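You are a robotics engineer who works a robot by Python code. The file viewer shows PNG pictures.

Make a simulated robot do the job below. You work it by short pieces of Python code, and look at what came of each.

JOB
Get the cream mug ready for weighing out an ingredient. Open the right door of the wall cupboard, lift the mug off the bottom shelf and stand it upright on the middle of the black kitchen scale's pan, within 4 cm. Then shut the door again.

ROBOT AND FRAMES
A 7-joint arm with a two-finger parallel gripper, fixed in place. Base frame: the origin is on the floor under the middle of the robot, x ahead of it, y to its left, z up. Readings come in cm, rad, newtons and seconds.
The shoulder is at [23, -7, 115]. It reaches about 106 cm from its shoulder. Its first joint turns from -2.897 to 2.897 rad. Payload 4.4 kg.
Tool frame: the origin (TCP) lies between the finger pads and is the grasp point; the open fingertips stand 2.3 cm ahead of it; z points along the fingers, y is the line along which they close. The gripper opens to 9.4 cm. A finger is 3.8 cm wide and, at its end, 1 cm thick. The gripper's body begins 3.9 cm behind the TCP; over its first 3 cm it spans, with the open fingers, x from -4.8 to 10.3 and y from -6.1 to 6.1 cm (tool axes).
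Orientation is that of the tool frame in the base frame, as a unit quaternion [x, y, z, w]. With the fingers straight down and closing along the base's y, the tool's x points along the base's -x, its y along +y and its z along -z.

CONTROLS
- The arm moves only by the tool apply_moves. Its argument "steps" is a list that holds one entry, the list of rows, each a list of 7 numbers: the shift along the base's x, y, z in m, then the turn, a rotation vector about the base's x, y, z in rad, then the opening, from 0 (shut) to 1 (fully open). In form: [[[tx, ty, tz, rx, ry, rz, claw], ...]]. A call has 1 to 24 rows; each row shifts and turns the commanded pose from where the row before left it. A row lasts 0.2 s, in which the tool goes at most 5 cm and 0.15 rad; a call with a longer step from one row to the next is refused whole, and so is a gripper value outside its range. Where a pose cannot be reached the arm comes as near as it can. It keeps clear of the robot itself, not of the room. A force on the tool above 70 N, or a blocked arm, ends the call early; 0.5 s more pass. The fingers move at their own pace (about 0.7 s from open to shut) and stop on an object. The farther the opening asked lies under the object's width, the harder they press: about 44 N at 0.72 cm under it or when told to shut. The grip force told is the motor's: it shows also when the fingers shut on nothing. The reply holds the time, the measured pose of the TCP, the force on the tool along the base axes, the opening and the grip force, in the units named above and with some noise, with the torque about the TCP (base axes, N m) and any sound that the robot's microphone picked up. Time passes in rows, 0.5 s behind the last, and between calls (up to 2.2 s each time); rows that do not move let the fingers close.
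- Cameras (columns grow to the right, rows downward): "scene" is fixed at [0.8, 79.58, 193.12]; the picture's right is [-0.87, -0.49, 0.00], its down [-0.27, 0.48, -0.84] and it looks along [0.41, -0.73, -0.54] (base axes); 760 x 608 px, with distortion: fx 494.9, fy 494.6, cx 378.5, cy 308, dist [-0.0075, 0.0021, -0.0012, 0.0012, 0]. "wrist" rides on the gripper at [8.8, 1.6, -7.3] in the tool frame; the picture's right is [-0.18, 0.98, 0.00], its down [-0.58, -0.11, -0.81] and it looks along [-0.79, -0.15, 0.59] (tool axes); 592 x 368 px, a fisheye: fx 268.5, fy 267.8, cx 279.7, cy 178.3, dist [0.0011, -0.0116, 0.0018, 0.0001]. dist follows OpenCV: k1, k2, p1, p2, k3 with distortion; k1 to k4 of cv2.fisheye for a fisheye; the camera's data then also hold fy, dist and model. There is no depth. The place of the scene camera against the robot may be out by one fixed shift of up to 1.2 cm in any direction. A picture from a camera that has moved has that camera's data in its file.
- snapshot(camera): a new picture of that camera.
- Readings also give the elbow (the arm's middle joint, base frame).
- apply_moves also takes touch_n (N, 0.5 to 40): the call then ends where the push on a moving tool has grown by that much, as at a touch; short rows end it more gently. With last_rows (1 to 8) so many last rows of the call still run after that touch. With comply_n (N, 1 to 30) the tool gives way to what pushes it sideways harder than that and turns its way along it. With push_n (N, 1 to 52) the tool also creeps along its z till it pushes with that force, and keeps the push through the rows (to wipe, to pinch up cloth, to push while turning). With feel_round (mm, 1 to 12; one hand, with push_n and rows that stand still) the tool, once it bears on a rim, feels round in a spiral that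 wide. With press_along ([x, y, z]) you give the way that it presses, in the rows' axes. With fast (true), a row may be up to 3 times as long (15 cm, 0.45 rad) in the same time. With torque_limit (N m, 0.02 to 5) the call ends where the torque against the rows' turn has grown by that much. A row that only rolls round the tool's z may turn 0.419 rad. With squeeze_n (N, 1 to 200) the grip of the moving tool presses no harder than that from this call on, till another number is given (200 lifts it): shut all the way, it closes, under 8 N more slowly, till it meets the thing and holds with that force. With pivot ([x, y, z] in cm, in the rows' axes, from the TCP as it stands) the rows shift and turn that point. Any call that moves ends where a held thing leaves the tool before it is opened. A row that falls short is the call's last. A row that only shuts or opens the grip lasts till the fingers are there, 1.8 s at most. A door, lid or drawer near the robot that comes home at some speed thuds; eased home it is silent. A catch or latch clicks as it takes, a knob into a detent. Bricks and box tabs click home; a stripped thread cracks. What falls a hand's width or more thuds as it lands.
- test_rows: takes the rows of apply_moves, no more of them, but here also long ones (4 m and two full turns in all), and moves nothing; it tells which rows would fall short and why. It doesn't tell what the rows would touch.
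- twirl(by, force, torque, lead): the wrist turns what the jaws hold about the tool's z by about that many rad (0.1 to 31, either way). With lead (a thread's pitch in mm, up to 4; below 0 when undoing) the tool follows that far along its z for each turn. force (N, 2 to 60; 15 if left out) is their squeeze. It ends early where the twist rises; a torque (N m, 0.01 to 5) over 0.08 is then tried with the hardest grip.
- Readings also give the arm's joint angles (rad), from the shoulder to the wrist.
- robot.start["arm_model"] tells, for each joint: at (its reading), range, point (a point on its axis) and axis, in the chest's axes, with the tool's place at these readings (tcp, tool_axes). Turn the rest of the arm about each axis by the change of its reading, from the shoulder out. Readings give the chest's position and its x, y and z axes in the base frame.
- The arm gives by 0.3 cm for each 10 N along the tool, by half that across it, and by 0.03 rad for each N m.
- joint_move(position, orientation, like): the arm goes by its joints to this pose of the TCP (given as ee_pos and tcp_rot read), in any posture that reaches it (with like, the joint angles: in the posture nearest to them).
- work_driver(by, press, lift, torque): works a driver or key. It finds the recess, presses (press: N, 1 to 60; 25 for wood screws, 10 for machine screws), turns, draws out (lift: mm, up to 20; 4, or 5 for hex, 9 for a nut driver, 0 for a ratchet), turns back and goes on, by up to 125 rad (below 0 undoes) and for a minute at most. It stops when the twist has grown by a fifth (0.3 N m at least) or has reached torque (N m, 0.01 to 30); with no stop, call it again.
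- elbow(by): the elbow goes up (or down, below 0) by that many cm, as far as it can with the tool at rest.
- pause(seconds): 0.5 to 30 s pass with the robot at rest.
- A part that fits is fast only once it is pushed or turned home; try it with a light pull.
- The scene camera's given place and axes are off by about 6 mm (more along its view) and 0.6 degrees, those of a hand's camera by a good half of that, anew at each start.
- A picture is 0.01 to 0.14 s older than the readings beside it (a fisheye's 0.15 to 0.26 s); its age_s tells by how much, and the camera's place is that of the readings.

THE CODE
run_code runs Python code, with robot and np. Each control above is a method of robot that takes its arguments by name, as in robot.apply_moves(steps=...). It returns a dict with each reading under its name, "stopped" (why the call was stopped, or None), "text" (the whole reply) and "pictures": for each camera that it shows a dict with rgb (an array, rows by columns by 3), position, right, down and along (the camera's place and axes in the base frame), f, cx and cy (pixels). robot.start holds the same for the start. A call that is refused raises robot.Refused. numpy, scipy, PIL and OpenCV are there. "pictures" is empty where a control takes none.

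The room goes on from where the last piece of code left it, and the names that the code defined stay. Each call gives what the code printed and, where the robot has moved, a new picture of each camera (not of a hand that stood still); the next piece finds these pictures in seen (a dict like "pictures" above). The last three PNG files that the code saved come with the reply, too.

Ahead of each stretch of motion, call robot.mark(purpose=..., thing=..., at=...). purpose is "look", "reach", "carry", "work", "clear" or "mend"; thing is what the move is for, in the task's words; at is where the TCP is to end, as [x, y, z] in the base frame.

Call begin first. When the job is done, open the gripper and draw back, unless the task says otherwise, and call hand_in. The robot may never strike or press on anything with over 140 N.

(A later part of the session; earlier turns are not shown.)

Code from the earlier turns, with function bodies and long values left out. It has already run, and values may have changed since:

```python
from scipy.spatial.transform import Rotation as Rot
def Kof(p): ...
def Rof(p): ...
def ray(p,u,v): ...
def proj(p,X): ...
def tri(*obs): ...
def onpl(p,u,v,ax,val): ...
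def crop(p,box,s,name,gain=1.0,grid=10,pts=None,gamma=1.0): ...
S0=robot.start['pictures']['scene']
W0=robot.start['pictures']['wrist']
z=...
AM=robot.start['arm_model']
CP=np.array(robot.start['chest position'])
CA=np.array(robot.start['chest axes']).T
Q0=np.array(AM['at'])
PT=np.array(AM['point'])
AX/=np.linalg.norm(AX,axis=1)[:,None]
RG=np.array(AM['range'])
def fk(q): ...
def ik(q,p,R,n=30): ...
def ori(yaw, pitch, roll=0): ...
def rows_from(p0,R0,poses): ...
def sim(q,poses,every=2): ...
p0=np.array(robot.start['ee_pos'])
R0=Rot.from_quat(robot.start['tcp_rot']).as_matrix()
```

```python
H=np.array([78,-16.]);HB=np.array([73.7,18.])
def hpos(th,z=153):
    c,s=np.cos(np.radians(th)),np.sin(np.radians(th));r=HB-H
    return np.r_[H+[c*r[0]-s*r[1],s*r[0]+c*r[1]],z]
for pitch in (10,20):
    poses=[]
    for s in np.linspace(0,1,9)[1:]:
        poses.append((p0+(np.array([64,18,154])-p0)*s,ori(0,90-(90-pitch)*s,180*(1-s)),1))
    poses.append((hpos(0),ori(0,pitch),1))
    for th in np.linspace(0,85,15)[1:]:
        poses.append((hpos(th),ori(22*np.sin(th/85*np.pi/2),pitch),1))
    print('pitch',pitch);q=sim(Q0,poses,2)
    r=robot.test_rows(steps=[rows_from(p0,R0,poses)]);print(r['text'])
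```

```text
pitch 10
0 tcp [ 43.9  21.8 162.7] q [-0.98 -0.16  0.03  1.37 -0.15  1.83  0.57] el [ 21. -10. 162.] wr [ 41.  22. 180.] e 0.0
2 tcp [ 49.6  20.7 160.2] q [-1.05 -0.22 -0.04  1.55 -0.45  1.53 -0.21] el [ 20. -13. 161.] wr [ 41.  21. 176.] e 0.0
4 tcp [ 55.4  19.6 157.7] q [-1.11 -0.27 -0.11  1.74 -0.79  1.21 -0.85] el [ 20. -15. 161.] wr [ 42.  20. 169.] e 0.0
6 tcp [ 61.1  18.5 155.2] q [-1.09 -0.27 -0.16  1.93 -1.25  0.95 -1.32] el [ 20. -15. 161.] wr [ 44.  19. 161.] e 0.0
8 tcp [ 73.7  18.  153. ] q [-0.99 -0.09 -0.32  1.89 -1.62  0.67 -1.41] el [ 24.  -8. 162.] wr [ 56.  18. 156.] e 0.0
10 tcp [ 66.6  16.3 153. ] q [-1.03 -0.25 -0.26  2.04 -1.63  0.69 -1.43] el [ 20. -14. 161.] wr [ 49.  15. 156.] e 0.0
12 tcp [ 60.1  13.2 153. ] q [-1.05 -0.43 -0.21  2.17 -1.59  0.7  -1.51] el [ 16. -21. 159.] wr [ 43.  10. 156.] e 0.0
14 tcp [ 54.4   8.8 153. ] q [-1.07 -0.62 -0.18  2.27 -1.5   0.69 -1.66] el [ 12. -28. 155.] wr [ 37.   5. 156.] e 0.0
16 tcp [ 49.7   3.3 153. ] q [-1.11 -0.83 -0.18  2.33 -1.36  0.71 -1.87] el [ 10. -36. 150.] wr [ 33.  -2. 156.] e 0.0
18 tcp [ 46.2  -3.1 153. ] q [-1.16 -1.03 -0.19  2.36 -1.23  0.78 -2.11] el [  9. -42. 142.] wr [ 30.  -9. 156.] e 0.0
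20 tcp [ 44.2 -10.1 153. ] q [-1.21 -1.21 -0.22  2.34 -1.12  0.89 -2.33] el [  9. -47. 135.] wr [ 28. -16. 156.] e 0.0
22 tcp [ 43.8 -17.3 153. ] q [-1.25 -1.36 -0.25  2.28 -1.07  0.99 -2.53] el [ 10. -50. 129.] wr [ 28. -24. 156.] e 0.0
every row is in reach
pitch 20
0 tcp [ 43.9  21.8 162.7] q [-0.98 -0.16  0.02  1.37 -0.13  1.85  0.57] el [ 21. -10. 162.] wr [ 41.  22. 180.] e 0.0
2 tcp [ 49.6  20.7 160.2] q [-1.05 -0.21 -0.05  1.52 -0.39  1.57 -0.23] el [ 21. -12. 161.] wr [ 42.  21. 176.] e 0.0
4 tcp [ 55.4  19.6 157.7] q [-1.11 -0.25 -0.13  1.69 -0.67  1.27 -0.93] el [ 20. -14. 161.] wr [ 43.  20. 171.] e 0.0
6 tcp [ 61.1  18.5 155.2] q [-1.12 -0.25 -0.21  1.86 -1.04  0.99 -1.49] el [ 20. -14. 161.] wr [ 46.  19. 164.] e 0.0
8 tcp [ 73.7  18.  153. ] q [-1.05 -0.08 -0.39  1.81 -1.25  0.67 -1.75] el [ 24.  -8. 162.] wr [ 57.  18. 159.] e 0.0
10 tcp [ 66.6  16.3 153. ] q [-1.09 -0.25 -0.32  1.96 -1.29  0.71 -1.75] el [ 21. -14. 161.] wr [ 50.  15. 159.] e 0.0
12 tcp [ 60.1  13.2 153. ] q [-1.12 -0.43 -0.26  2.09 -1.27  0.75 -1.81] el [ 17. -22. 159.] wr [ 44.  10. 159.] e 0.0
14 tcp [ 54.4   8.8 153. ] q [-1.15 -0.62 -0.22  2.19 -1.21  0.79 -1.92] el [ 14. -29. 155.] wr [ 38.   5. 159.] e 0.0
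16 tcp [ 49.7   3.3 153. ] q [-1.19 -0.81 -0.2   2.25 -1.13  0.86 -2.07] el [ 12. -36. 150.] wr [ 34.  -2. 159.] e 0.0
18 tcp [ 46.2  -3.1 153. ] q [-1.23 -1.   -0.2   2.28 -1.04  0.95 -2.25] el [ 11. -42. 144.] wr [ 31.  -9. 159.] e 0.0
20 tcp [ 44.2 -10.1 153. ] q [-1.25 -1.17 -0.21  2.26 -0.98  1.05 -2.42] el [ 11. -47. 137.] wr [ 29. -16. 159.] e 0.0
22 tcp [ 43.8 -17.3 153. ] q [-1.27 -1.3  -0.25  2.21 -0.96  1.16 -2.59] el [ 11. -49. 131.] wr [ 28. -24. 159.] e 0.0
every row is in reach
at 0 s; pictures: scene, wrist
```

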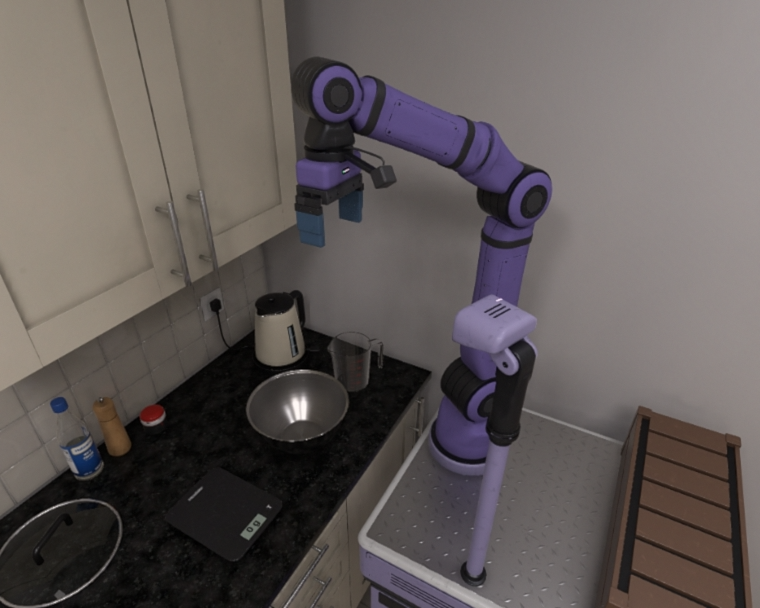

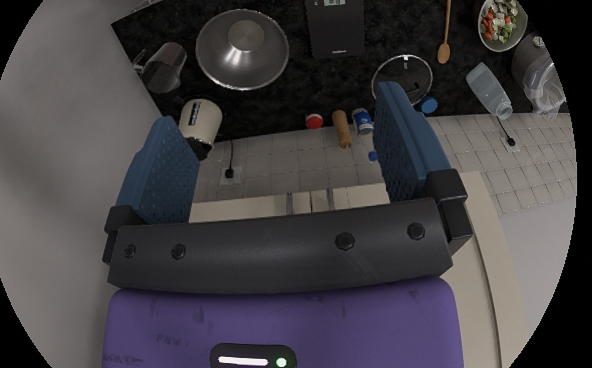

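```python
def ik_fix1(q,p,R,n=200):
    q=np.array(q,float)
    for _ in range(n):
        P,Rr,pts,axs=fk(q)
        e=np.r_[(p-P)/100,Rot.from_matrix(R@Rr.T).as_rotvec()]
        if np.linalg.norm(e)<1e-5:break
        J=np.r_[np.cross(axs,(P-pts)/100).T,axs.T];J[:,0]=0
        dq=J.T@np.linalg.solve(J@J.T+1e-5*np.eye(6),e)
        dq*=min(1,0.2/np.abs(dq).max());q=np.clip(q+dq,RG[:,0],RG[:,1])
    return q,np.linalg.norm(e)
pitch=15
for q1 in (-0.4,-0.2,0,0.2):
    q,e=ik_fix1([q1,-0.2,q1+0.8,1.9,-1.2,0.8,-1.7],np.array([66,18,154.5]),ori(0,pitch))
    print('q1',q1,q.round(2),e,fk(q)[2][3].round(0))
    poses=[(hpos(0),ori(0,pitch),1)]
    for th in np.linspace(0,85,15)[1:]:
        poses.append((hpos(th),ori(22*np.sin(th/85*np.pi/2),pitch),1))
    q=sim(q,poses,2)
# mast head, crate
for y in (18,21,24): print(onpl(S0,495,322,1,y),onpl(S0,456,335,1,y),onpl(S0,535,320,1,y),onpl(S0,503,440,1,y),onpl(S0,474,576,1,y))
for z in (90,95):print('deck',onpl(S0,360,540,2,z),onpl(S0,525,410,2,z),onpl(S0,620,443,2,z),onpl(S0,462,475,2,z))
```

```text
q1 -0.4 [-0.4  -0.22  0.3   1.94 -1.28  0.67 -1.65] 5.580833049198152e-09 [ 17.  -8. 161.]
0 tcp [ 73.7  18.  153. ] q [-0.35 -0.08  0.27  1.85 -1.38  0.6  -1.6 ] el [ 23.  -6. 162.] wr [ 57.  18. 158.] e 0.0
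2 tcp [ 66.6  16.3 153. ] q [-0.37 -0.25  0.25  2.   -1.31  0.51 -1.66] el [ 16.  -9. 161.] wr [ 50.  15. 158.] e 0.0
4 tcp [ 60.1  13.2 153. ] q [-0.44 -0.42  0.17  2.13 -1.17  0.43 -1.81] el [  9. -13. 159.] wr [ 43.  10. 158.] e 0.0
6 tcp [ 54.4   8.8 153. ] q [-0.59 -0.6   0.04  2.23 -1.03  0.43 -2.03] el [  4. -19. 156.] wr [ 38.   5. 158.] e 0.0
8 tcp [ 49.7   3.3 153. ] q [-0.75 -0.78 -0.08  2.29 -0.93  0.5  -2.23] el [  2. -28. 151.] wr [ 33.  -2. 158.] e 0.0
10 tcp [ 46.2  -3.1 153. ] q [-0.89 -0.97 -0.18  2.32 -0.87  0.62 -2.42] el [  1. -36. 145.] wr [ 30.  -9. 158.] e 0.0
12 tcp [ 44.2 -10.1 153. ] q [-0.98 -1.14 -0.25  2.3  -0.83  0.76 -2.59] el [  1. -41. 138.] wr [ 28. -16. 158.] e 0.0
14 tcp [ 43.8 -17.3 153. ] q [-1.04 -1.26 -0.33  2.24 -0.82  0.88 -2.75] el [  2. -45. 133.] wr [ 28. -24. 158.] e 0.0
q1 -0.2 [-0.2  -0.24  0.45  1.94 -1.23  0.62 -1.68] 2.1211506979127073e-08 [ 16.  -7. 161.]
0 tcp [ 73.7  18.  153. ] q [-0.15 -0.09  0.46  1.85 -1.36  0.58 -1.6 ] el [ 22.  -5. 162.] wr [ 57.  18. 158.] e 0.0
2 tcp [ 66.6  16.3 153. ] q [-0.17 -0.27  0.41  2.   -1.24  0.45 -1.7 ] el [ 14.  -7. 161.] wr [ 50.  15. 158.] e 0.0
4 tcp [ 60.1  13.2 153. ] q [-0.28 -0.44  0.27  2.13 -1.06  0.36 -1.9 ] el [  7. -10. 159.] wr [ 43.  10. 158.] e 0.0
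6 tcp [ 54.4   8.8 153. ] q [-0.49 -0.6   0.09  2.23 -0.92  0.38 -2.12] el [  3. -17. 156.] wr [ 38.   5. 158.] e 0.0
8 tcp [ 49.7   3.3 153. ] q [-0.68 -0.78 -0.06  2.29 -0.84  0.46 -2.31] el [  0. -26. 151.] wr [ 33.  -2. 158.] e 0.0
10 tcp [ 46.2  -3.1 153. ] q [-0.83 -0.96 -0.17  2.32 -0.8   0.58 -2.48] el [ -1. -34. 145.] wr [ 30.  -9. 158.] e 0.0
12 tcp [ 44.2 -10.1 153. ] q [-0.93 -1.12 -0.26  2.3  -0.77  0.72 -2.64] el [ -0. -40. 139.] wr [ 28. -16. 158.] e 0.0
14 tcp [ 43.8 -17.3 153. ] q [-0.99 -1.25 -0.34  2.24 -0.77  0.84 -2.8 ] el [  1. -44. 133.] wr [ 28. -24. 158.] e 0.0
q1 0 [ 0.   -0.27  0.6   1.94 -1.15  0.56 -1.72] 3.86046201976632e-07 [ 14.  -5. 161.]
0 tcp [ 73.7  18.  153. ] q [ 0.08 -0.1   0.66  1.85 -1.33  0.55 -1.62] el [ 22.  -4. 162.] wr [ 57.  18. 158.] e 0.0
2 tcp [ 66.6  16.3 153. ] q [ 0.04 -0.3   0.55  2.   -1.14  0.39 -1.76] el [ 13.  -4. 161.] wr [ 50.  15. 158.] e 0.0
4 tcp [ 60.1  13.2 153. ] q [-0.16 -0.45  0.34  2.13 -0.94  0.31 -1.99] el [  6.  -8. 159.] wr [ 43.  10. 158.] e 0.0
6 tcp [ 54.4   8.8 153. ] q [-0.41 -0.6   0.12  2.23 -0.83  0.34 -2.2 ] el [  2. -16. 156.] wr [ 38.   5. 158.] e 0.0
8 tcp [ 49.7   3.3 153. ] q [-0.63 -0.77 -0.05  2.29 -0.76  0.43 -2.38] el [ -1. -25. 151.] wr [ 33.  -2. 158.] e 0.0
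10 tcp [ 46.2  -3.1 153. ] q [-0.78 -0.95 -0.17  2.32 -0.73  0.55 -2.54] el [ -2. -33. 145.] wr [ 30.  -9. 158.] e 0.0
12 tcp [ 44.2 -10.1 153. ] q [-0.88 -1.11 -0.27  2.3  -0.71  0.69 -2.7 ] el [ -2. -39. 139.] wr [ 28. -16. 158.] e 0.0
14 tcp [ 43.8 -17.3 153. ] q [-0.95 -1.23 -0.36  2.24 -0.72  0.81 -2.84] el [ -1. -43. 134.] wr [ 28. -24. 158.] e 0.0
q1 0.2 [ 0.2  -0.31  0.73  1.94 -1.04  0.49 -1.79] 1.842935626270101e-08 [ 13.  -2. 160.]
0 tcp [ 73.7  18.  153. ] q [ 0.36 -0.13  0.9   1.85 -1.27  0.5  -1.64] el [ 21.  -3. 161.] wr [ 57.  18. 158.] e 0.0
2 tcp [ 66.6  16.3 153. ] q [ 0.22 -0.34  0.67  2.   -1.    0.32 -1.87] el [ 12.  -2. 160.] wr [ 50.  15. 158.] e 0.0
4 tcp [ 60.1  13.2 153. ] q [-0.07 -0.47  0.39  2.13 -0.83  0.28 -2.1 ] el [  5.  -7. 158.] wr [ 43.  10. 158.] e 0.0
6 tcp [ 54.4   8.8 153. ] q [-0.36 -0.61  0.15  2.23 -0.73  0.31 -2.28] el [  1. -15. 156.] wr [ 38.   5. 158.] e 0.0
8 tcp [ 49.7   3.3 153. ] q [-0.58 -0.77 -0.03  2.29 -0.69  0.4  -2.45] el [ -2. -23. 151.] wr [ 33.  -2. 158.] e 0.0
10 tcp [ 46.2  -3.1 153. ] q [-0.74 -0.95 -0.16  2.32 -0.67  0.53 -2.6 ] el [ -3. -31. 146.] wr [ 30.  -9. 158.] e 0.0
12 tcp [ 44.2 -10.1 153. ] q [-0.84 -1.1  -0.27  2.3  -0.66  0.66 -2.75] el [ -3. -37. 140.] wr [ 28. -16. 158.] e 0.0
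14 tcp [ 43.8 -17.3 153. ] q [-0.91 -1.22 -0.37  2.24 -0.67  0.78 -2.89] el [ -2. -42. 135.] wr [ 28. -24. 158.] e 0.0
[ 15.4   18.   151.07] [ 21.21  18.   146.6 ] [  9.82  18.   153.3 ] [ 10.92  18.   128.01] [11.3  18.   84.45]
[ 14.69  21.   153.12] [ 20.22  21.   148.86] [  9.38  21.   155.24] [ 10.43  21.   131.18] [10.79 21.   89.75]
[ 13.98  24.   155.17] [ 19.23  24.   151.13] [  8.94  24.   157.18] [  9.93  24.   134.35] [10.28 24.   95.04]
deck [35.67 25.9  90.  ] [ 14.73 -32.14  90.  ] [-11.   -32.28  90.  ] [22.31 -1.7  90.  ]
deck [33.98 28.5  95.  ] [ 14.06 -26.72  95.  ] [-10.43 -26.86  95.  ] [21.27  2.25 95.  ]
at 0 s; pictures: none, as the robot has not moved
```

```python
def simq(q,poses):
    out=[]
    for P,R,c in poses:
        q,e=ik(q,np.array(P),R);out.append((q,fk(q)[2],e))
    return out
for pitch in (0,15,30):
  for ymax in (15,25):
    q=np.array([-0.4,-0.08,0.27,1.85,-1.38,0.6,-1.6])
    for q1 in np.arange(-0.4,1.25,0.05):
        q[0]=q1
        q,e=ik_fix1(q,hpos(0),ori(0,pitch))
        if round(q1,2) not in (0.2,0.5,0.7,0.8,0.9,1.0): continue
        poses=[(hpos(th),ori(ymax*np.sin(th/85*np.pi/2),pitch),1) for th in np.linspace(0,85,35)]
        o=simq(q,poses)
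        print(pitch,ymax,q.round(2),round(e,3),[o[i][1][3].round(0).tolist() for i in (0,10,18,26,34)],o[-1][0].round(2),'minq6',round(min(abs(a[0][5]) for a in o),2))
```

```text
0 15 [ 0.2  -0.11  0.78  1.96 -1.95  0.63 -1.03] 0.0 [[22.0, -4.0, 162.0], [3.0, -4.0, 157.0], [-6.0, -9.0, 151.0], [-12.0, -14.0, 145.0], [-13.0, -18.0, 142.0]] [-0.25 -1.03 -0.44  2.37 -2.42 -0.36 -1.07] minq6 0.01
0 15 [ 0.5  -0.16  1.03  1.96 -1.95  0.56 -0.98] 0.0 [[20.0, -1.0, 161.0], [3.0, -1.0, 157.0], [-7.0, -9.0, 151.0], [-12.0, -15.0, 145.0], [-13.0, -20.0, 141.0]] [-0.3  -1.05 -0.44  2.37 -2.55 -0.33 -0.95] minq6 0.01
0 15 [ 0.7  -0.23  1.16  1.96 -1.95  0.47 -0.91] 0.0 [[18.0, 2.0, 161.0], [2.0, -0.0, 156.0], [-7.0, -9.0, 151.0], [-12.0, -15.0, 145.0], [-13.0, -21.0, 141.0]] [-0.32 -1.06 -0.44  2.37 -2.6  -0.32 -0.9 ] minq6 0.01
0 15 [ 0.8  -0.3   1.2   1.96 -1.97  0.4  -0.84] 0.0 [[17.0, 4.0, 160.0], [2.0, 0.0, 156.0], [-7.0, -8.0, 151.0], [-12.0, -16.0, 145.0], [-13.0, -21.0, 141.0]] [-0.33 -1.06 -0.44  2.37 -2.63 -0.31 -0.87] minq6 0.01
0 15 [ 0.9  -0.39  1.22  1.96 -2.03  0.31 -0.71] 0.0 [[16.0, 8.0, 159.0], [2.0, 1.0, 156.0], [-7.0, -8.0, 151.0], [-12.0, -16.0, 145.0], [-13.0, -22.0, 141.0]] [-0.34 -1.07 -0.44  2.37 -2.68 -0.3  -0.83] minq6 0.01
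0 15 [ 1.   -0.5   1.21  1.96 -2.25  0.19 -0.41] 0.0 [[15.0, 13.0, 156.0], [2.0, 2.0, 155.0], [-7.0, -8.0, 151.0], [-12.0, -17.0, 145.0], [-13.0, -23.0, 140.0]] [-0.38 -1.08 -0.43  2.37 -2.83 -0.29 -0.68] minq6 0.01
0 25 [ 0.2  -0.11  0.78  1.96 -1.95  0.63 -1.03] 0.0 [[22.0, -4.0, 162.0], [4.0, -6.0, 158.0], [-4.0, -16.0, 152.0], [-10.0, -23.0, 144.0], [-11.0, -27.0, 139.0]] [-0.48 -1.1  -0.51  2.34 -2.67 -0.4  -0.89] minq6 0.0
0 25 [ 0.5  -0.16  1.03  1.96 -1.95  0.56 -0.98] 0.0 [[20.0, -1.0, 161.0], [3.0, -4.0, 157.0], [-5.0, -16.0, 152.0], [-10.0, -24.0, 144.0], [-11.0, -29.0, 138.0]] [-0.52 -1.12 -0.5   2.34 -2.77 -0.39 -0.8 ] minq6 0.0
0 25 [ 0.7  -0.23  1.16  1.96 -1.95  0.47 -0.91] 0.0 [[18.0, 2.0, 161.0], [3.0, -4.0, 157.0], [-5.0, -16.0, 152.0], [-10.0, -24.0, 144.0], [-11.0, -29.0, 138.0]] [-0.53 -1.13 -0.5   2.34 -2.82 -0.38 -0.76] minq6 0.0
0 25 [ 0.8  -0.3   1.2   1.96 -1.97  0.4  -0.84] 0.0 [[17.0, 4.0, 160.0], [3.0, -4.0, 157.0], [-5.0, -15.0, 152.0], [-10.0, -24.0, 144.0], [-11.0, -30.0, 138.0]] [-0.54 -1.13 -0.5   2.34 -2.84 -0.38 -0.74] minq6 0.0
0 25 [ 0.9  -0.39  1.22  1.96 -2.03  0.31 -0.71] 0.0 [[16.0, 8.0, 159.0], [3.0, -3.0, 157.0], [-5.0, -15.0, 152.0], [-10.0, -25.0, 144.0], [-11.0, -30.0, 138.0]] [-0.55 -1.14 -0.5   2.34 -2.86 -0.38 -0.71] minq6 0.0
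0 25 [ 1.   -0.5   1.21  1.96 -2.25  0.19 -0.41] 0.0 [[15.0, 13.0, 156.0], [3.0, -2.0, 157.0], [-5.0, -15.0, 152.0], [-9.0, -25.0, 143.0], [-11.0, -30.0, 138.0]] [-0.55 -1.14 -0.5   2.34 -2.86 -0.38 -0.71] minq6 0.0
15 15 [ 0.2  -0.11  0.76  1.85 -1.31  0.54 -1.62] 0.0 [[21.0, -4.0, 162.0], [5.0, -7.0, 158.0], [-2.0, -19.0, 153.0], [-5.0, -31.0, 144.0], [-4.0, -39.0, 136.0]] [-0.83 -1.18 -0.34  2.26 -0.75  0.76 -2.78] minq6 0.34
15 15 [ 0.5  -0.16  1.01  1.85 -1.22  0.47 -1.67] 0.0 [[20.0, -1.0, 161.0], [5.0, -5.0, 158.0], [-3.0, -17.0, 153.0], [-5.0, -29.0, 145.0], [-5.0, -37.0, 137.0]] [-0.79 -1.17 -0.35  2.26 -0.69  0.73 -2.82] minq6 0.3
15 15 [ 0.7  -0.24  1.13  1.85 -1.08  0.38 -1.76] 0.0 [[18.0, 2.0, 161.0], [4.0, -5.0, 158.0], [-3.0, -16.0, 153.0], [-6.0, -28.0, 145.0], [-6.0, -37.0, 137.0]] [-0.77 -1.16 -0.36  2.26 -0.66  0.71 -2.85] minq6 0.29
15 15 [ 0.8  -0.3   1.17  1.85 -0.93  0.32 -1.87] 0.0 [[17.0, 4.0, 160.0], [4.0, -4.0, 158.0], [-3.0, -16.0, 153.0], [-6.0, -28.0, 145.0], [-6.0, -36.0, 137.0]] [-0.74 -1.15 -0.36  2.26 -0.63  0.7  -2.88] minq6 0.27
15 15 [ 0.9  -0.38  1.19  1.85 -0.64  0.25 -2.11] 0.0 [[16.0, 8.0, 159.0], [3.0, -2.0, 157.0], [-4.0, -14.0, 153.0], [-8.0, -26.0, 145.0], [-8.0, -34.0, 138.0]] [-0.68 -1.13 -0.37  2.26 -0.54  0.66 -2.98] minq6 0.24
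15 15 [ 1.   -0.48  1.18  1.85 -0.06  0.21 -2.62] 0.0 [[15.0, 12.0, 157.0], [2.0, 2.0, 156.0], [-6.0, -9.0, 152.0], [-9.0, -21.0, 146.0], [-8.0, -33.0, 139.0]] [-0.66 -1.13 -0.37  2.26 -0.51  0.65 -3.  ] minq6 0.2
15 25 [ 0.2  -0.11  0.76  1.85 -1.31  0.54 -1.62] 0.0 [[21.0, -4.0, 162.0], [6.0, -9.0, 158.0], [0.0, -23.0, 153.0], [-1.0, -36.0, 143.0], [0.0, -44.0, 133.0]] [-0.99 -1.25 -0.36  2.23 -0.69  0.82 -2.88] minq6 0.29
15 25 [ 0.5  -0.16  1.01  1.85 -1.22  0.47 -1.67] 0.0 [[20.0, -1.0, 161.0], [5.0, -8.0, 158.0], [-0.0, -22.0, 153.0], [-2.0, -35.0, 143.0], [-1.0, -43.0, 134.0]] [-0.95 -1.24 -0.37  2.23 -0.65  0.8  -2.93] minq6 0.26
15 25 [ 0.7  -0.24  1.13  1.85 -1.08  0.38 -1.76] 0.0 [[18.0, 2.0, 161.0], [5.0, -7.0, 158.0], [-1.0, -21.0, 153.0], [-2.0, -35.0, 143.0], [-1.0, -42.0, 134.0]] [-0.93 -1.23 -0.38  2.23 -0.62  0.78 -2.95] minq6 0.24
15 25 [ 0.8  -0.3   1.17  1.85 -0.93  0.32 -1.87] 0.0 [[17.0, 4.0, 160.0], [5.0, -6.0, 158.0], [-1.0, -21.0, 153.0], [-3.0, -34.0, 143.0], [-2.0, -42.0, 134.0]] [-0.91 -1.22 -0.39  2.23 -0.59  0.77 -2.98] minq6 0.23
15 25 [ 0.9  -0.38  1.19  1.85 -0.64  0.25 -2.11] 0.0 [[16.0, 8.0, 159.0], [4.0, -5.0, 158.0], [-2.0, -19.0, 153.0], [-4.0, -32.0, 144.0], [-2.0, -41.0, 135.0]] [-0.89 -1.22 -0.39  2.23 -0.57  0.76 -3.  ] minq6 0.21
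15 25 [ 1.   -0.48  1.18  1.85 -0.06  0.21 -2.62] 0.0 [[15.0, 12.0, 157.0], [3.0, -2.0, 157.0], [-4.0, -15.0, 152.0], [-6.0, -30.0, 144.0], [-2.0, -41.0, 135.0]] [-0.89 -1.22 -0.39  2.23 -0.57  0.76 -3.  ] minq6 0.18
30 15 [ 0.2  -0.07  0.76  1.72 -0.77  0.68 -2.14] 0.0 [[23.0, -4.0, 162.0], [7.0, -6.0, 159.0], [-2.0, -14.0, 154.0], [-7.0, -22.0, 148.0], [-5.0, -34.0, 141.0]] [-0.72 -1.05 -0.36  2.15 -0.48  0.95 -3.  ] minq6 0.57
30 15 [ 0.5  -0.11  1.02  1.72 -0.68  0.64 -2.2 ] 0.0 [[22.0, -3.0, 162.0], [6.0, -4.0, 158.0], [-3.0, -12.0, 154.0], [-7.0, -22.0, 148.0], [-5.0, -34.0, 141.0]] [-0.72 -1.05 -0.36  2.15 -0.48  0.95 -3.  ] minq6 0.55
30 15 [ 0.7  -0.16  1.16  1.72 -0.56  0.61 -2.29] 0.0 [[21.0, -0.0, 161.0], [6.0, -3.0, 158.0], [-3.0, -10.0, 154.0], [-7.0, -22.0, 148.0], [-5.0, -34.0, 141.0]] [-0.72 -1.05 -0.36  2.15 -0.48  0.95 -3.  ] minq6 0.54
30 15 [ 0.8  -0.21  1.21  1.72 -0.45  0.58 -2.38] 0.0 [[20.0, 1.0, 161.0], [5.0, -2.0, 158.0], [-3.0, -10.0, 154.0], [-7.0, -22.0, 148.0], [-5.0, -34.0, 141.0]] [-0.72 -1.05 -0.36  2.15 -0.48  0.95 -3.  ] minq6 0.54
30 15 [ 0.9  -0.27  1.24  1.72 -0.28  0.55 -2.51] 0.0 [[19.0, 4.0, 160.0], [5.0, -1.0, 158.0], [-3.0, -10.0, 154.0], [-7.0, -22.0, 148.0], [-5.0, -34.0, 141.0]] [-0.72 -1.05 -0.36  2.15 -0.48  0.95 -3.  ] minq6 0.53
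30 15 [ 1.   -0.36  1.24  1.72 -0.02  0.54 -2.72] 0.0 [[18.0, 8.0, 159.0], [4.0, 2.0, 157.0], [-3.0, -10.0, 154.0], [-7.0, -22.0, 148.0], [-5.0, -34.0, 141.0]] [-0.72 -1.05 -0.36  2.15 -0.48  0.95 -3.  ] minq6 0.53
30 25 [ 0.2  -0.07  0.76  1.72 -0.77  0.68 -2.14] 0.0 [[23.0, -4.0, 162.0], [7.0, -8.0, 159.0], [-1.0, -17.0, 154.0], [-3.0, -30.0, 147.0], [0.0, -41.0, 138.0]] [-0.94 -1.14 -0.38  2.13 -0.54  1.05 -3.  ] minq6 0.54
30 25 [ 0.5  -0.11  1.02  1.72 -0.68  0.64 -2.2 ] 0.0 [[22.0, -3.0, 162.0], [6.0, -6.0, 159.0], [-1.0, -16.0, 154.0], [-3.0, -30.0, 147.0], [0.0, -41.0, 138.0]] [-0.94 -1.14 -0.38  2.13 -0.54  1.05 -3.  ] minq6 0.52
30 25 [ 0.7  -0.16  1.16  1.72 -0.56  0.61 -2.29] 0.0 [[21.0, -0.0, 161.0], [6.0, -5.0, 158.0], [-1.0, -16.0, 154.0], [-3.0, -30.0, 147.0], [0.0, -41.0, 138.0]] [-0.94 -1.14 -0.38  2.13 -0.54  1.05 -3.  ] minq6 0.52
30 25 [ 0.8  -0.21  1.21  1.72 -0.45  0.58 -2.38] 0.0 [[20.0, 1.0, 161.0], [6.0, -4.0, 158.0], [-1.0, -16.0, 154.0], [-3.0, -30.0, 147.0], [0.0, -41.0, 138.0]] [-0.94 -1.14 -0.38  2.13 -0.54  1.05 -3.  ] minq6 0.52
30 25 [ 0.9  -0.27  1.24  1.72 -0.28  0.55 -2.51] 0.0 [[19.0, 4.0, 160.0], [5.0, -3.0, 158.0], [-1.0, -16.0, 154.0], [-3.0, -30.0, 147.0], [0.0, -41.0, 138.0]] [-0.94 -1.14 -0.38  2.13 -0.54  1.05 -3.  ] minq6 0.51
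30 25 [ 1.   -0.36  1.24  1.72 -0.02  0.54 -2.72] 0.0 [[18.0, 8.0, 159.0], [5.0, -2.0, 158.0], [-1.0, -16.0, 154.0], [-3.0, -30.0, 147.0], [0.0, -41.0, 138.0]] [-0.94 -1.14 -0.38  2.13 -0.54  1.05 -3.  ] minq6 0.52
at 0 s; pictures: none, as the robot has not moved
```

```python
for pitch in (0,5):
  for q1 in (-0.3,0.,0.2):
    qq,e=ik_fix1([q1,-0.2,q1+0.7,1.9,-1.7,0.7,-1.2],np.array([64,18,154.]),ori(0,pitch))
    poses=[(np.array([x,18,154.]),ori(0,pitch),1) for x in np.linspace(64,73.7,5)]
    poses+=[(hpos(th,154),ori(13*th/88,pitch),1) for th in np.linspace(0,88,35)]
    o=simq(qq,poses)[5:]
    print(pitch,qq.round(2),[o[i][1][3].round(0).tolist() for i in (0,10,18,26,34)],o[-1][0].round(2),'minq6',round(min(abs(a[0][5]) for a in o),2))
qq,e=ik_fix1([0.1,-0.2,0.8,1.9,-1.7,0.7,-1.2],np.array([64,18,154.]),ori(0,0))
print(qq)
for s in np.linspace(0,1,9):
    P,R,pts,_=fk(Q0+(qq-Q0)*s);print(P.round(1),(P+R@[8.8,1.6,-7.3]).round(1),pts[3].round(0),pts[5].round(0))
poses=[(np.array([x,18,154.]),ori(0,0),1) for x in np.linspace(64,73.7,5)]+[(hpos(th,154),ori(13*th/88,0),1) for th in np.linspace(0,88,35)]
sim(qq,poses,3)
```

```text
0 [-0.3  -0.26  0.42  2.08 -1.78  0.72 -1.15] [[23.0, -6.0, 162.0], [7.0, -11.0, 159.0], [-5.0, -16.0, 152.0], [-7.0, -30.0, 143.0], [-3.0, -42.0, 132.0]] [-0.9  -1.28 -0.35  2.34 -1.12  0.6  -2.5 ] minq6 0.29
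0 [ 0.   -0.31  0.63  2.08 -1.76  0.61 -1.12] [[22.0, -5.0, 162.0], [4.0, -5.0, 158.0], [-8.0, 1.0, 149.0], [-12.0, -1.0, 145.0], [-11.0, -7.0, 147.0]] [ 0.06 -0.89 -0.44  2.34 -2.01 -0.61 -1.45] minq6 0.08
0 [ 0.2  -0.37  0.76  2.08 -1.74  0.52 -1.09] [[21.0, -3.0, 162.0], [2.0, -2.0, 157.0], [-8.0, -3.0, 150.0], [-13.0, -6.0, 145.0], [-12.0, -12.0, 145.0]] [-0.09 -0.95 -0.46  2.34 -2.18 -0.48 -1.3 ] minq6 0.02
5 [-0.3  -0.27  0.41  2.05 -1.61  0.68 -1.31] [[22.0, -6.0, 162.0], [7.0, -11.0, 159.0], [-3.0, -19.0, 152.0], [-5.0, -33.0, 143.0], [-2.0, -43.0, 132.0]] [-0.93 -1.27 -0.34  2.3  -1.05  0.71 -2.55] minq6 0.41
5 [ 0.   -0.32  0.62  2.05 -1.56  0.57 -1.31] [[22.0, -4.0, 162.0], [4.0, -6.0, 158.0], [-4.0, -16.0, 152.0], [-6.0, -31.0, 143.0], [-3.0, -42.0, 133.0]] [-0.9  -1.26 -0.35  2.3  -1.01  0.68 -2.59] minq6 0.29
5 [ 0.2  -0.37  0.75  2.05 -1.51  0.47 -1.31] [[21.0, -3.0, 162.0], [2.0, -2.0, 157.0], [-5.0, -15.0, 152.0], [-6.0, -30.0, 143.0], [-3.0, -41.0, 133.0]] [-0.88 -1.26 -0.35  2.3  -0.99  0.67 -2.6 ] minq6 0.23
[ 0.1        -0.33639553  0.69976456  2.08178811 -1.75107897  0.56723333 -1.10488752]
[ 40.9  22.2 163.9] [ 32.1  23.8 171.2] [ 22.  -9. 162.] [ 41.  22. 182.]
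[ 46.1  21.1 161.7] [ 35.7  21.6 166.6] [ 20.  -9. 162.] [ 42.  22. 179.]
[ 50.9  19.2 160.4] [ 39.6  18.4 162.9] [ 19.  -9. 162.] [ 43.  22. 176.]
[ 55.   17.3 160. ] [ 43.8  14.5 160.8] [ 17.  -9. 161.] [ 43.  21. 173.]
[ 58.2  15.8 160.1] [ 47.7  11.  160.6] [ 16.  -9. 161.] [ 44.  21. 169.]
[ 60.6  15.2 160.2] [ 51.   9. 162.] [ 14.  -8. 161.] [ 45.  21. 166.]
[ 62.2  15.6 159.6] [ 53.6   9.2 163.9] [ 13.  -7. 161.] [ 45.  20. 162.]
[ 63.3  16.7 157.7] [ 55.4  11.9 164.7] [ 12.  -5. 160.] [ 46.  19. 158.]
[ 64.  18. 154.] [ 56.7  16.4 162.8] [ 11.  -3. 160.] [ 46.  18. 154.]
0 tcp [ 64.  18. 154.] q [ 0.1  -0.34  0.7   2.08 -1.75  0.57 -1.1 ] el [ 11.  -3. 160.] wr [ 46.  18. 154.] e 0.0
3 tcp [ 71.3  18.  154. ] q [ 0.14 -0.17  0.73  1.98 -1.88  0.61 -1.06] el [ 19.  -4. 161.] wr [ 54.  18. 154.] e 0.0
6 tcp [ 72.2  17.8 154. ] q [ 0.15 -0.15  0.72  1.97 -1.91  0.6  -1.05] el [ 20.  -4. 162.] wr [ 54.  18. 154.] e 0.0
9 tcp [ 67.7  16.7 154. ] q [ 0.14 -0.28  0.67  2.06 -1.89  0.51 -1.02] el [ 14.  -3. 161.] wr [ 50.  16. 154.] e 0.0
12 tcp [ 63.3  15.  154. ] q [ 0.11 -0.41  0.61  2.14 -1.87  0.42 -1.  ] el [  8.  -3. 159.] wr [ 46.  14. 154.] e 0.0
15 tcp [ 59.3  12.7 154. ] q [ 0.07 -0.53  0.52  2.21 -1.85  0.33 -1.01] el [  3.  -3. 157.] wr [ 42.  12. 154.] e 0.0
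18 tcp [ 55.6   9.9 154. ] q [ 0.05 -0.64  0.44  2.28 -1.83  0.22 -1.04] el [ -2.  -4. 155.] wr [ 38.   8. 154.] e 0.0
21 tcp [ 52.3   6.7 154. ] q [ 0.06 -0.75  0.35  2.34 -1.8   0.09 -1.11] el [ -6.  -4. 152.] wr [ 35.   5. 154.] e 0.0
24 tcp [ 49.5   3.  154. ] q [ 0.11 -0.86  0.25  2.38 -1.81 -0.08 -1.15] el [ -9.  -2. 149.] wr [ 32.   1. 154.] e 0.0
27 tcp [ 47.2  -1.1 154. ] q [ 0.12 -0.92  0.12  2.41 -1.87 -0.21 -1.17] el [-11.  -2. 146.] wr [ 30.  -4. 154.] e 0.0
30 tcp [ 45.4  -5.4 154. ] q [ 0.11 -0.95 -0.02  2.42 -1.94 -0.31 -1.2 ] el [-12.  -3. 145.] wr [ 28.  -8. 154.] e 0.0
33 tcp [ 44.3  -9.9 154. ] q [ 0.08 -0.96 -0.17  2.41 -2.   -0.39 -1.25] el [-13.  -5. 145.] wr [ 27. -13. 154.] e 0.0
36 tcp [ 43.8 -14.5 154. ] q [ 0.03 -0.95 -0.31  2.38 -2.06 -0.47 -1.31] el [-13.  -7. 145.] wr [ 26. -18. 154.] e 0.0
39 tcp [ 43.9 -19.1 154. ] q [-0.02 -0.93 -0.45  2.34 -2.1  -0.53 -1.37] el [-12. -10. 146.] wr [ 27. -23. 154.] e 0.0
at 0 s; pictures: none, as the robot has not moved
```

```python
def rodr(a,t):
    K=np.array([[0,-a[2],a[1]],[a[2],0,-a[0]],[-a[1],a[0],0]]);return np.eye(3)+np.sin(t)*K+(1-np.cos(t))*K@K
TCP0=np.array(AM['tcp']);TA=np.array(AM['tool_axes']).T
def fk(q):
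    R=np.eye(3);t=np.zeros(3);pts=[];axs=[]
    for i in range(7):
        pts.append(R@PT[i]+t);axs.append(R@AX[i])
        Ri=rodr(AX[i],q[i]-Q0[i])
        t=R@(PT[i]-Ri@PT[i])+t;R=R@Ri
    return CP+CA@(R@TCP0+t), CA@R@TA, CP+np.array(pts)@CA.T,np.array(axs)@CA.T
def ikw(q,p,R,w=np.ones(7),lam=1e-4,bias=None,k=0,n=6):
    q=np.array(q,float);W=np.diag(1/np.array(w,float))
    for it in range(n):
        P,Rr,pts,axs=fk(q);E=R@Rr.T
        e=np.r_[(p-P)/100,0.5*np.array([E[2,1]-E[1,2],E[0,2]-E[2,0],E[1,0]-E[0,1]])]
        if it>0 and np.linalg.norm(e)<2e-4:break
        J=np.r_[np.cross(axs,(P-pts)/100).T,axs.T]
        Jp=W@J.T@np.linalg.inv(J@W@J.T+lam*np.eye(6));dq=Jp@e
        if bias is not None and it==0: dq+=(np.eye(7)-Jp@J)@(k*(bias-q))
        dq*=min(1,0.3/max(1e-9,np.abs(dq).max()));q=np.clip(q+dq,RG[:,0],RG[:,1])
    return q,np.linalg.norm(e)
HY=[dict(),dict(w=[3,3,3,3,1,1,1]),dict(bias=RG.mean(1),k=0.05),dict(bias=Q0,k=0.05)]
for psi0 in (0,12,22):
 for pitch in (-6,0,6):
  for q1 in (0.3,0.8):
    qq,e=ik_fix1([q1,-0.2,q1+0.5,1.9,-1.6,0.5-psi0/57,-1.3],hpos(0,154),ori(psi0,pitch))
    res=[]
    for h in HY:
        q=qq;ys=[]
        for th in np.linspace(0,88,30):
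            q,e2=ikw(q,hpos(th,154),ori(psi0+(10-psi0)*th/88,pitch),**h);ys.append(fk(q)[2][3][1])
        res.append((round(min(ys)),round(max(ys)),round(float(q[5]),1)))
    print(psi0,pitch,qq.round(2),round(e,3),res)
```

```text
0 -6 [ 0.3  -0.11  0.88  1.97 -2.11  0.69 -0.88] 0.0 [(-22, -1, -0.2), (-24, 0, -0.1), (-17, -3, -0.3), (-43, -3, 0.6)]
0 -6 [ 0.8  -0.28  1.22  1.97 -2.16  0.51 -0.67] 0.0 [(-23, 5, -0.1), (-24, 7, -0.1), (-17, 4, -0.3), (-18, 3, -0.2)]
0 0 [ 0.3  -0.13  0.86  1.94 -1.91  0.6  -1.05] 0.0 [(-9, 0, -0.5), (-9, 1, -0.5), (-38, -2, 0.5), (-48, -3, 0.9)]
0 0 [ 0.8  -0.31  1.19  1.94 -1.93  0.38 -0.88] 0.0 [(-15, 6, -0.4), (-16, 7, -0.3), (-5, 4, -0.6), (-47, 3, 0.8)]
0 6 [ 0.3  -0.13  0.85  1.9  -1.67  0.53 -1.28] 0.0 [(-39, -1, 0.7), (-33, 0, 0.5), (-39, -2, 0.6), (-49, -3, 1.1)]
0 6 [ 0.8  -0.31  1.17  1.9  -1.54  0.3  -1.26] 0.0 [(-39, 6, 0.6), (-32, 7, 0.5), (-39, 5, 0.6), (-49, 3, 1.0)]
12 -6 [ 0.3  -0.15  0.77  2.01 -2.54  0.48 -0.46] 0.0 [(-24, -2, -0.1), (-24, -1, -0.1), (-18, -3, -0.2), (-20, -3, -0.2)]
12 -6 [ 0.8  -0.32  1.11  2.01 -2.86  0.39  0.01] 0.0 [(-24, 5, -0.1), (-24, 5, -0.1), (-19, 4, -0.2), (-21, 4, -0.2)]
12 0 [ 0.3  -0.17  0.76  1.98 -2.36  0.35 -0.63] 0.0 [(-20, -2, -0.3), (-21, -1, -0.3), (-9, -3, -0.5), (-15, -3, -0.4)]
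12 0 [ 0.8  -0.34  1.09  1.98 -2.86  0.23  0.09] 0.062 [(-21, 5, -0.3), (-21, 5, -0.3), (-9, 4, -0.5), (-17, 5, -0.3)]
12 6 [ 0.3  -0.17  0.75  1.93 -1.99  0.24 -0.99] 0.0 [(-6, 1, -0.6), (-5, 1, -0.6), (-3, 5, -0.7), (-49, -3, 1.1)]
12 6 [ 0.8  -0.34  1.07  1.94 -2.86  0.08  0.27] 0.249 [(-18, 5, -0.4), (-18, 5, -0.4), (-3, 5, -0.7), (-14, 5, -0.4)]
22 -6 [ 0.3  -0.17  0.7   2.03 -2.86  0.44  0.06] 0.234 [(-24, -5, -0.1), (-24, -4, -0.1), (-19, -5, -0.2), (-21, -5, -0.2)]
22 -6 [ 0.8  -0.31  1.05  2.06 -2.86  0.48  0.52] 0.544 [(-24, -2, -0.1), (-24, 0, -0.1), (-19, -3, -0.2), (-21, -3, -0.2)]
22 0 [ 0.3  -0.18  0.69  2.   -2.86  0.29  0.13] 0.292 [(-21, -5, -0.3), (-21, -4, -0.3), (-13, -5, -0.5), (-17, -5, -0.3)]
22 0 [ 0.8  -0.34  1.02  2.04 -2.86  0.39  0.75] 0.776 [(-21, -3, -0.3), (-21, -1, -0.3), (-13, -3, -0.5), (-17, -3, -0.3)]
22 6 [ 0.3  -0.18  0.68  1.96 -2.86  0.14  0.28] 0.448 [(-18, -5, -0.4), (-18, -5, -0.4), (-8, -2, -0.6), (-14, -5, -0.4)]
22 6 [ 0.8  -0.35  0.99  2.04 -2.86  0.33  1.06] 1.099 [(-18, -3, -0.4), (-18, -1, -0.4), (-8, -3, -0.6), (-14, -4, -0.4)]
at 0 s; pictures: none, as the robot has not moved
```

```python
PSI=11
RD=ori(PSI,0)
pre=hpos(0,153.5)-9*RD[:,2]
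qq,e=ik_fix1([0.3,-0.35,0.7,2.1,-2.0,0.35,-0.9],pre,RD);print(qq.round(2),e,fk(qq)[2][3])
for s in np.linspace(0,1,7):
    P,R,pts,_=fk(Q0+(qq-Q0)*s);print(P.round(1),(P+R@[8.8,1.6,-7.3]).round(1),pts[3].round(0),pts[5].round(0))
assert e<1e-3
robot.mark(purpose='reach',thing='handle of the right door of the wall cupboard',at=[float(x) for x in hpos(0,153.5)])
r=robot.joint_move(position=pre.tolist(),orientation=Rot.from_matrix(RD).as_quat().tolist(),like=qq.tolist())
print(r['text'])
```

```text
[ 0.3  -0.43  0.69  2.14 -2.48  0.24 -0.38] 3.640216775500938e-07 [  8.21027556   0.32205034 158.72216505]
[ 40.9  22.2 163.9] [ 32.1  23.8 171.2] [ 22.  -9. 162.] [ 41.  22. 182.]
[ 50.2  18.4 162.2] [ 39.1  20.3 164.7] [ 19. -10. 162.] [ 43.  21. 178.]
[ 57.2  13.8 163.8] [ 45.9  14.2 161.4] [ 17. -10. 161.] [ 44.  19. 174.]
[ 61.   11.4 166.7] [ 50.9   8.1 162.2] [ 14.  -9. 161.] [ 45.  18. 169.]
[ 62.7  12.5 167.5] [ 53.8   5.5 165.3] [ 11.  -6. 160.] [ 46.  16. 165.]
[ 63.8  15.4 163.3] [ 55.7   8.  166.8] [  9.  -3. 160.] [ 47.  15. 159.]
[ 64.9  16.3 153.5] [ 58.   13.3 162.3] [  8.   0. 159.] [ 47.  13. 154.]
t: 4.9
ee_pos: [64.89, 16.27, 153.62]
tcp_rot: [0.704, 0.068, 0.703, -0.067]
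wrist_force: [0.4, -0.6, -0.1]
wrist_torque: [0.02, 0.0, 0.01]
finger_gap: 9.38
finger_force: 0.0
joint angles: [0.288, -0.424, 0.682, 2.138, -2.445, 0.243, -0.417]
elbow: [8.25, 0.06, 159.06]
chest position: [23.15, -0.05, 114.88]
chest axes: [[1.0, 0.0, -0.0008], [0.0, 1.0, -0.0001], [0.0008, 0.0001, 1.0]]
at 5 s; pictures: scene, wrist
```

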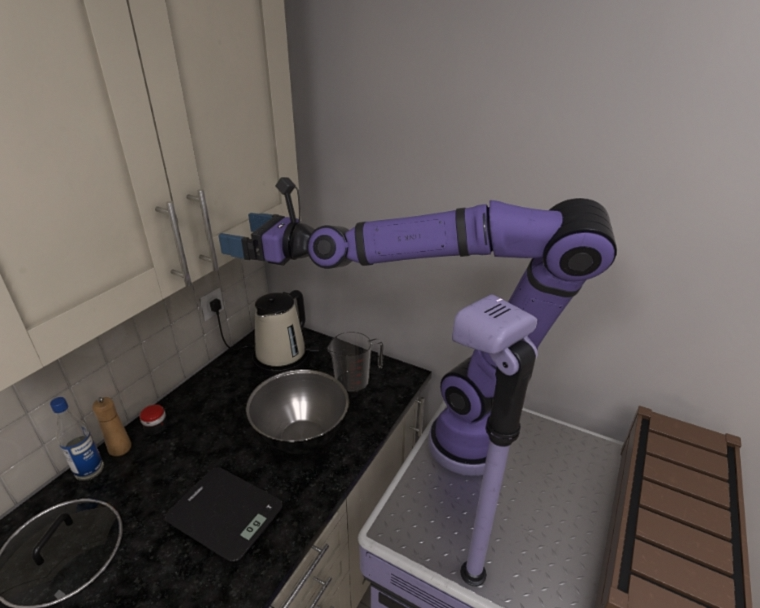

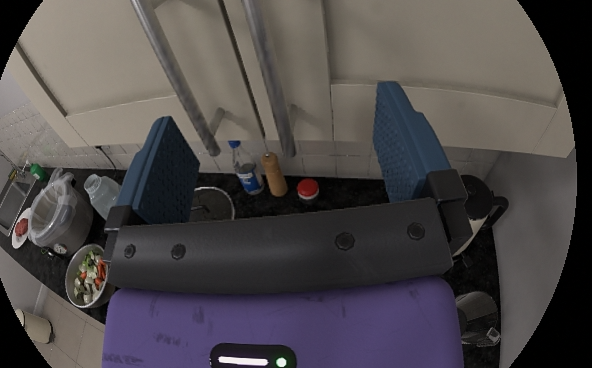

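```python
S1=seen['scene'];W1=seen['wrist'];print({k:v for k,v in W1.items() if k!='rgb'})
pts=[(73.7,18,z) for z in (144.2,147,150,153,156)]+[(73.5,25.4,z) for z in (144.2,147,150,153,156)]+[(77.5,21.6,141.5),(77.5,-16.3,141.5),(77.5,18,146.7),(77.5,25.4,146.7)]
crop(W1,(120,0,350,170),6,'a.png',1.3,pts=proj(W1,pts))
crop(W1,(480,60,590,180),7,'b.png',1.3,pts=proj(W1,pts))
crop(S1,(180,160,330,280),8,'c.png',1.3,pts=proj(S1,pts))
```

```text
{'position': array([ 58.06,  13.28, 162.33]), 'right': array([ 0.1854, -0.9656, -0.1828]), 'down': array([-0.8122, -0.0458, -0.5816]), 'along': array([ 0.5532,  0.2563, -0.7927]), 'f': 268.5, 'cx': 279.7, 'cy': 178.3, 'fy': 267.8, 'dist': array([ 0.0011, -0.0116,  0.0018,  0.0001]), 'model': 'fisheye', 'age_s': 0.212}
at 5 s; pictures: a.png, b.png, c.png
```

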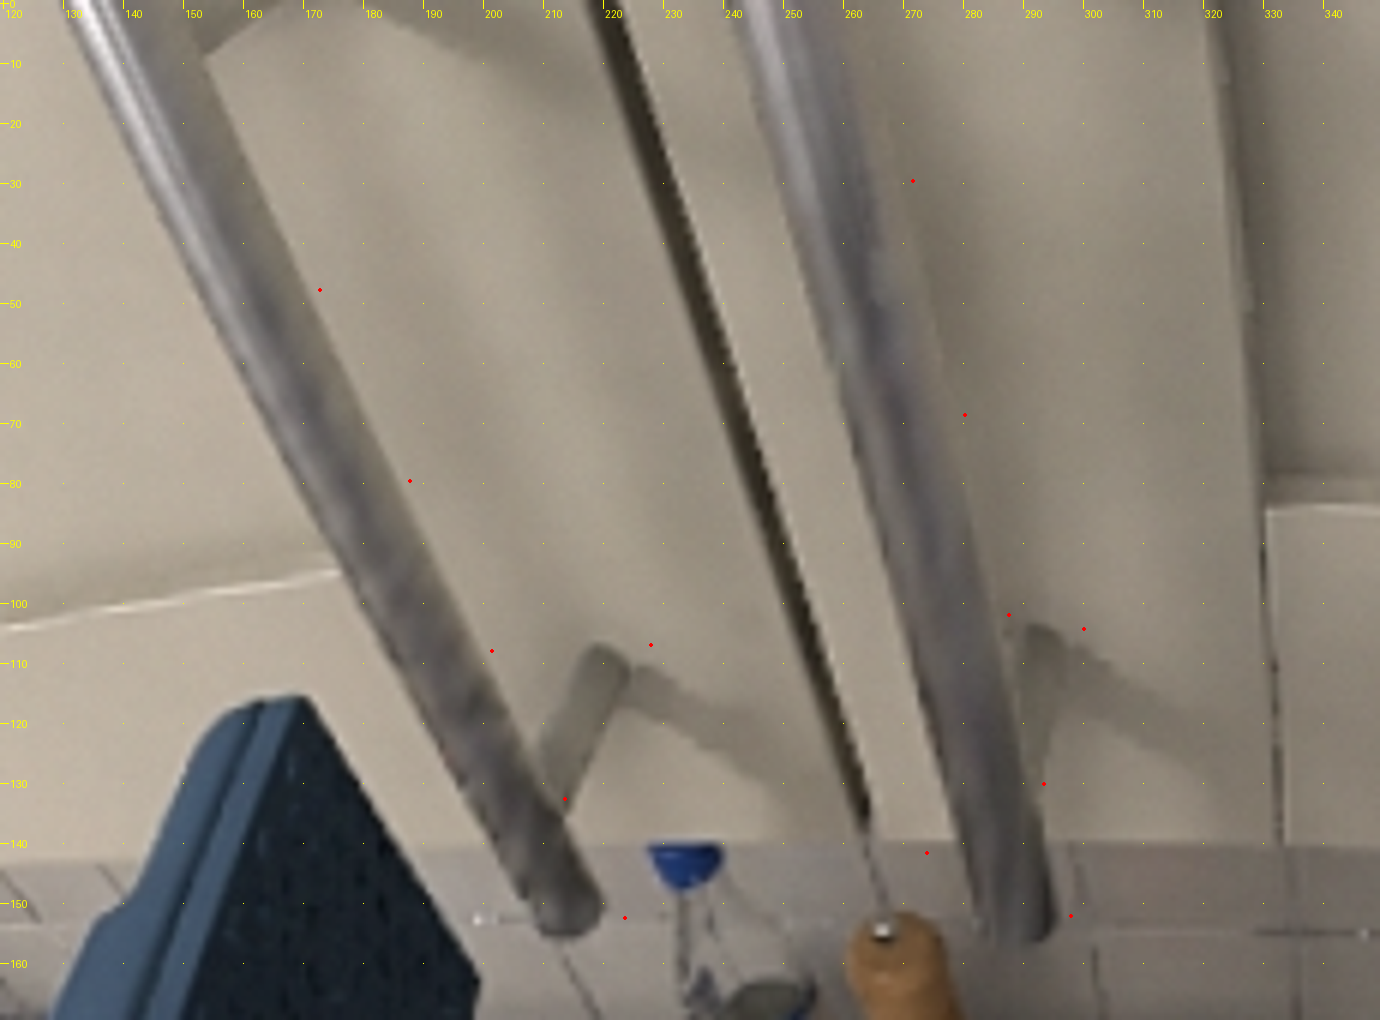

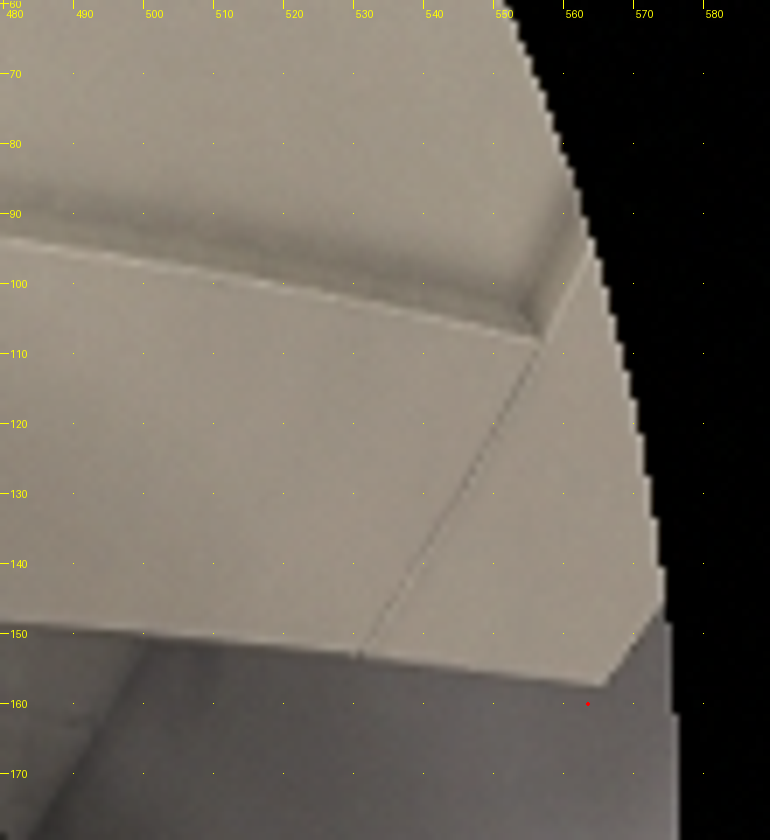

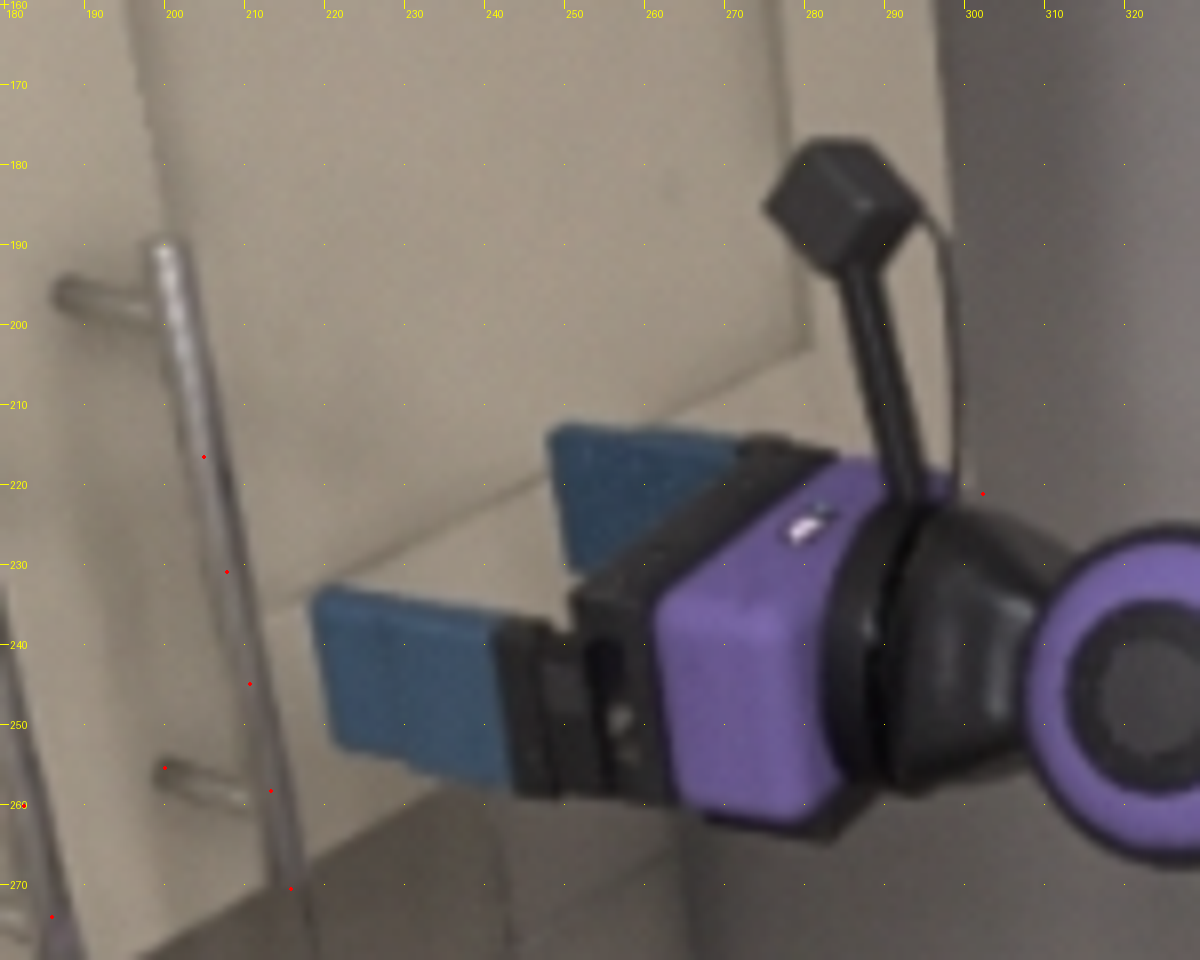

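```python
def pose_of(r): return np.array(r['ee_pos']),Rot.from_quat(r['tcp_rot']).as_matrix()
p1,R1=pose_of(r)
tips=np.array([[1.9,-4.69,2.3],[-1.9,-4.69,2.3],[1.9,4.69,2.3],[-1.9,4.69,2.3]])
print(proj(W1,p1+tips@R1.T))
print(proj(S1,p1+np.r_[tips,[[1.9,-5.69,2.3],[-1.9,-5.69,2.3]]]@R1.T))
crop(W1,(140,70,440,270),5,'a.png',1.5,pts=proj(W1,p1+tips@R1.T),gamma=0.8)
crop(W0,(290,90,400,170),8,'b.png',1.5)
crop(S1,(40,385,180,440),8,'c.png',1.5)
```

```text
[[175.82183567 114.77176146]
 [204.98231926 163.60412312]
 [377.30298502  84.04506452]
 [372.35186073 143.04374821]]
[[221.58673096 233.19179939]
 [225.14789133 251.97669925]
 [248.52446095 214.23931244]
 [251.25568667 232.01642121]
 [218.45126339 235.39844142]
 [222.11491371 254.2961181 ]]
at 5 s; pictures: a.png, b.png, c.png
```

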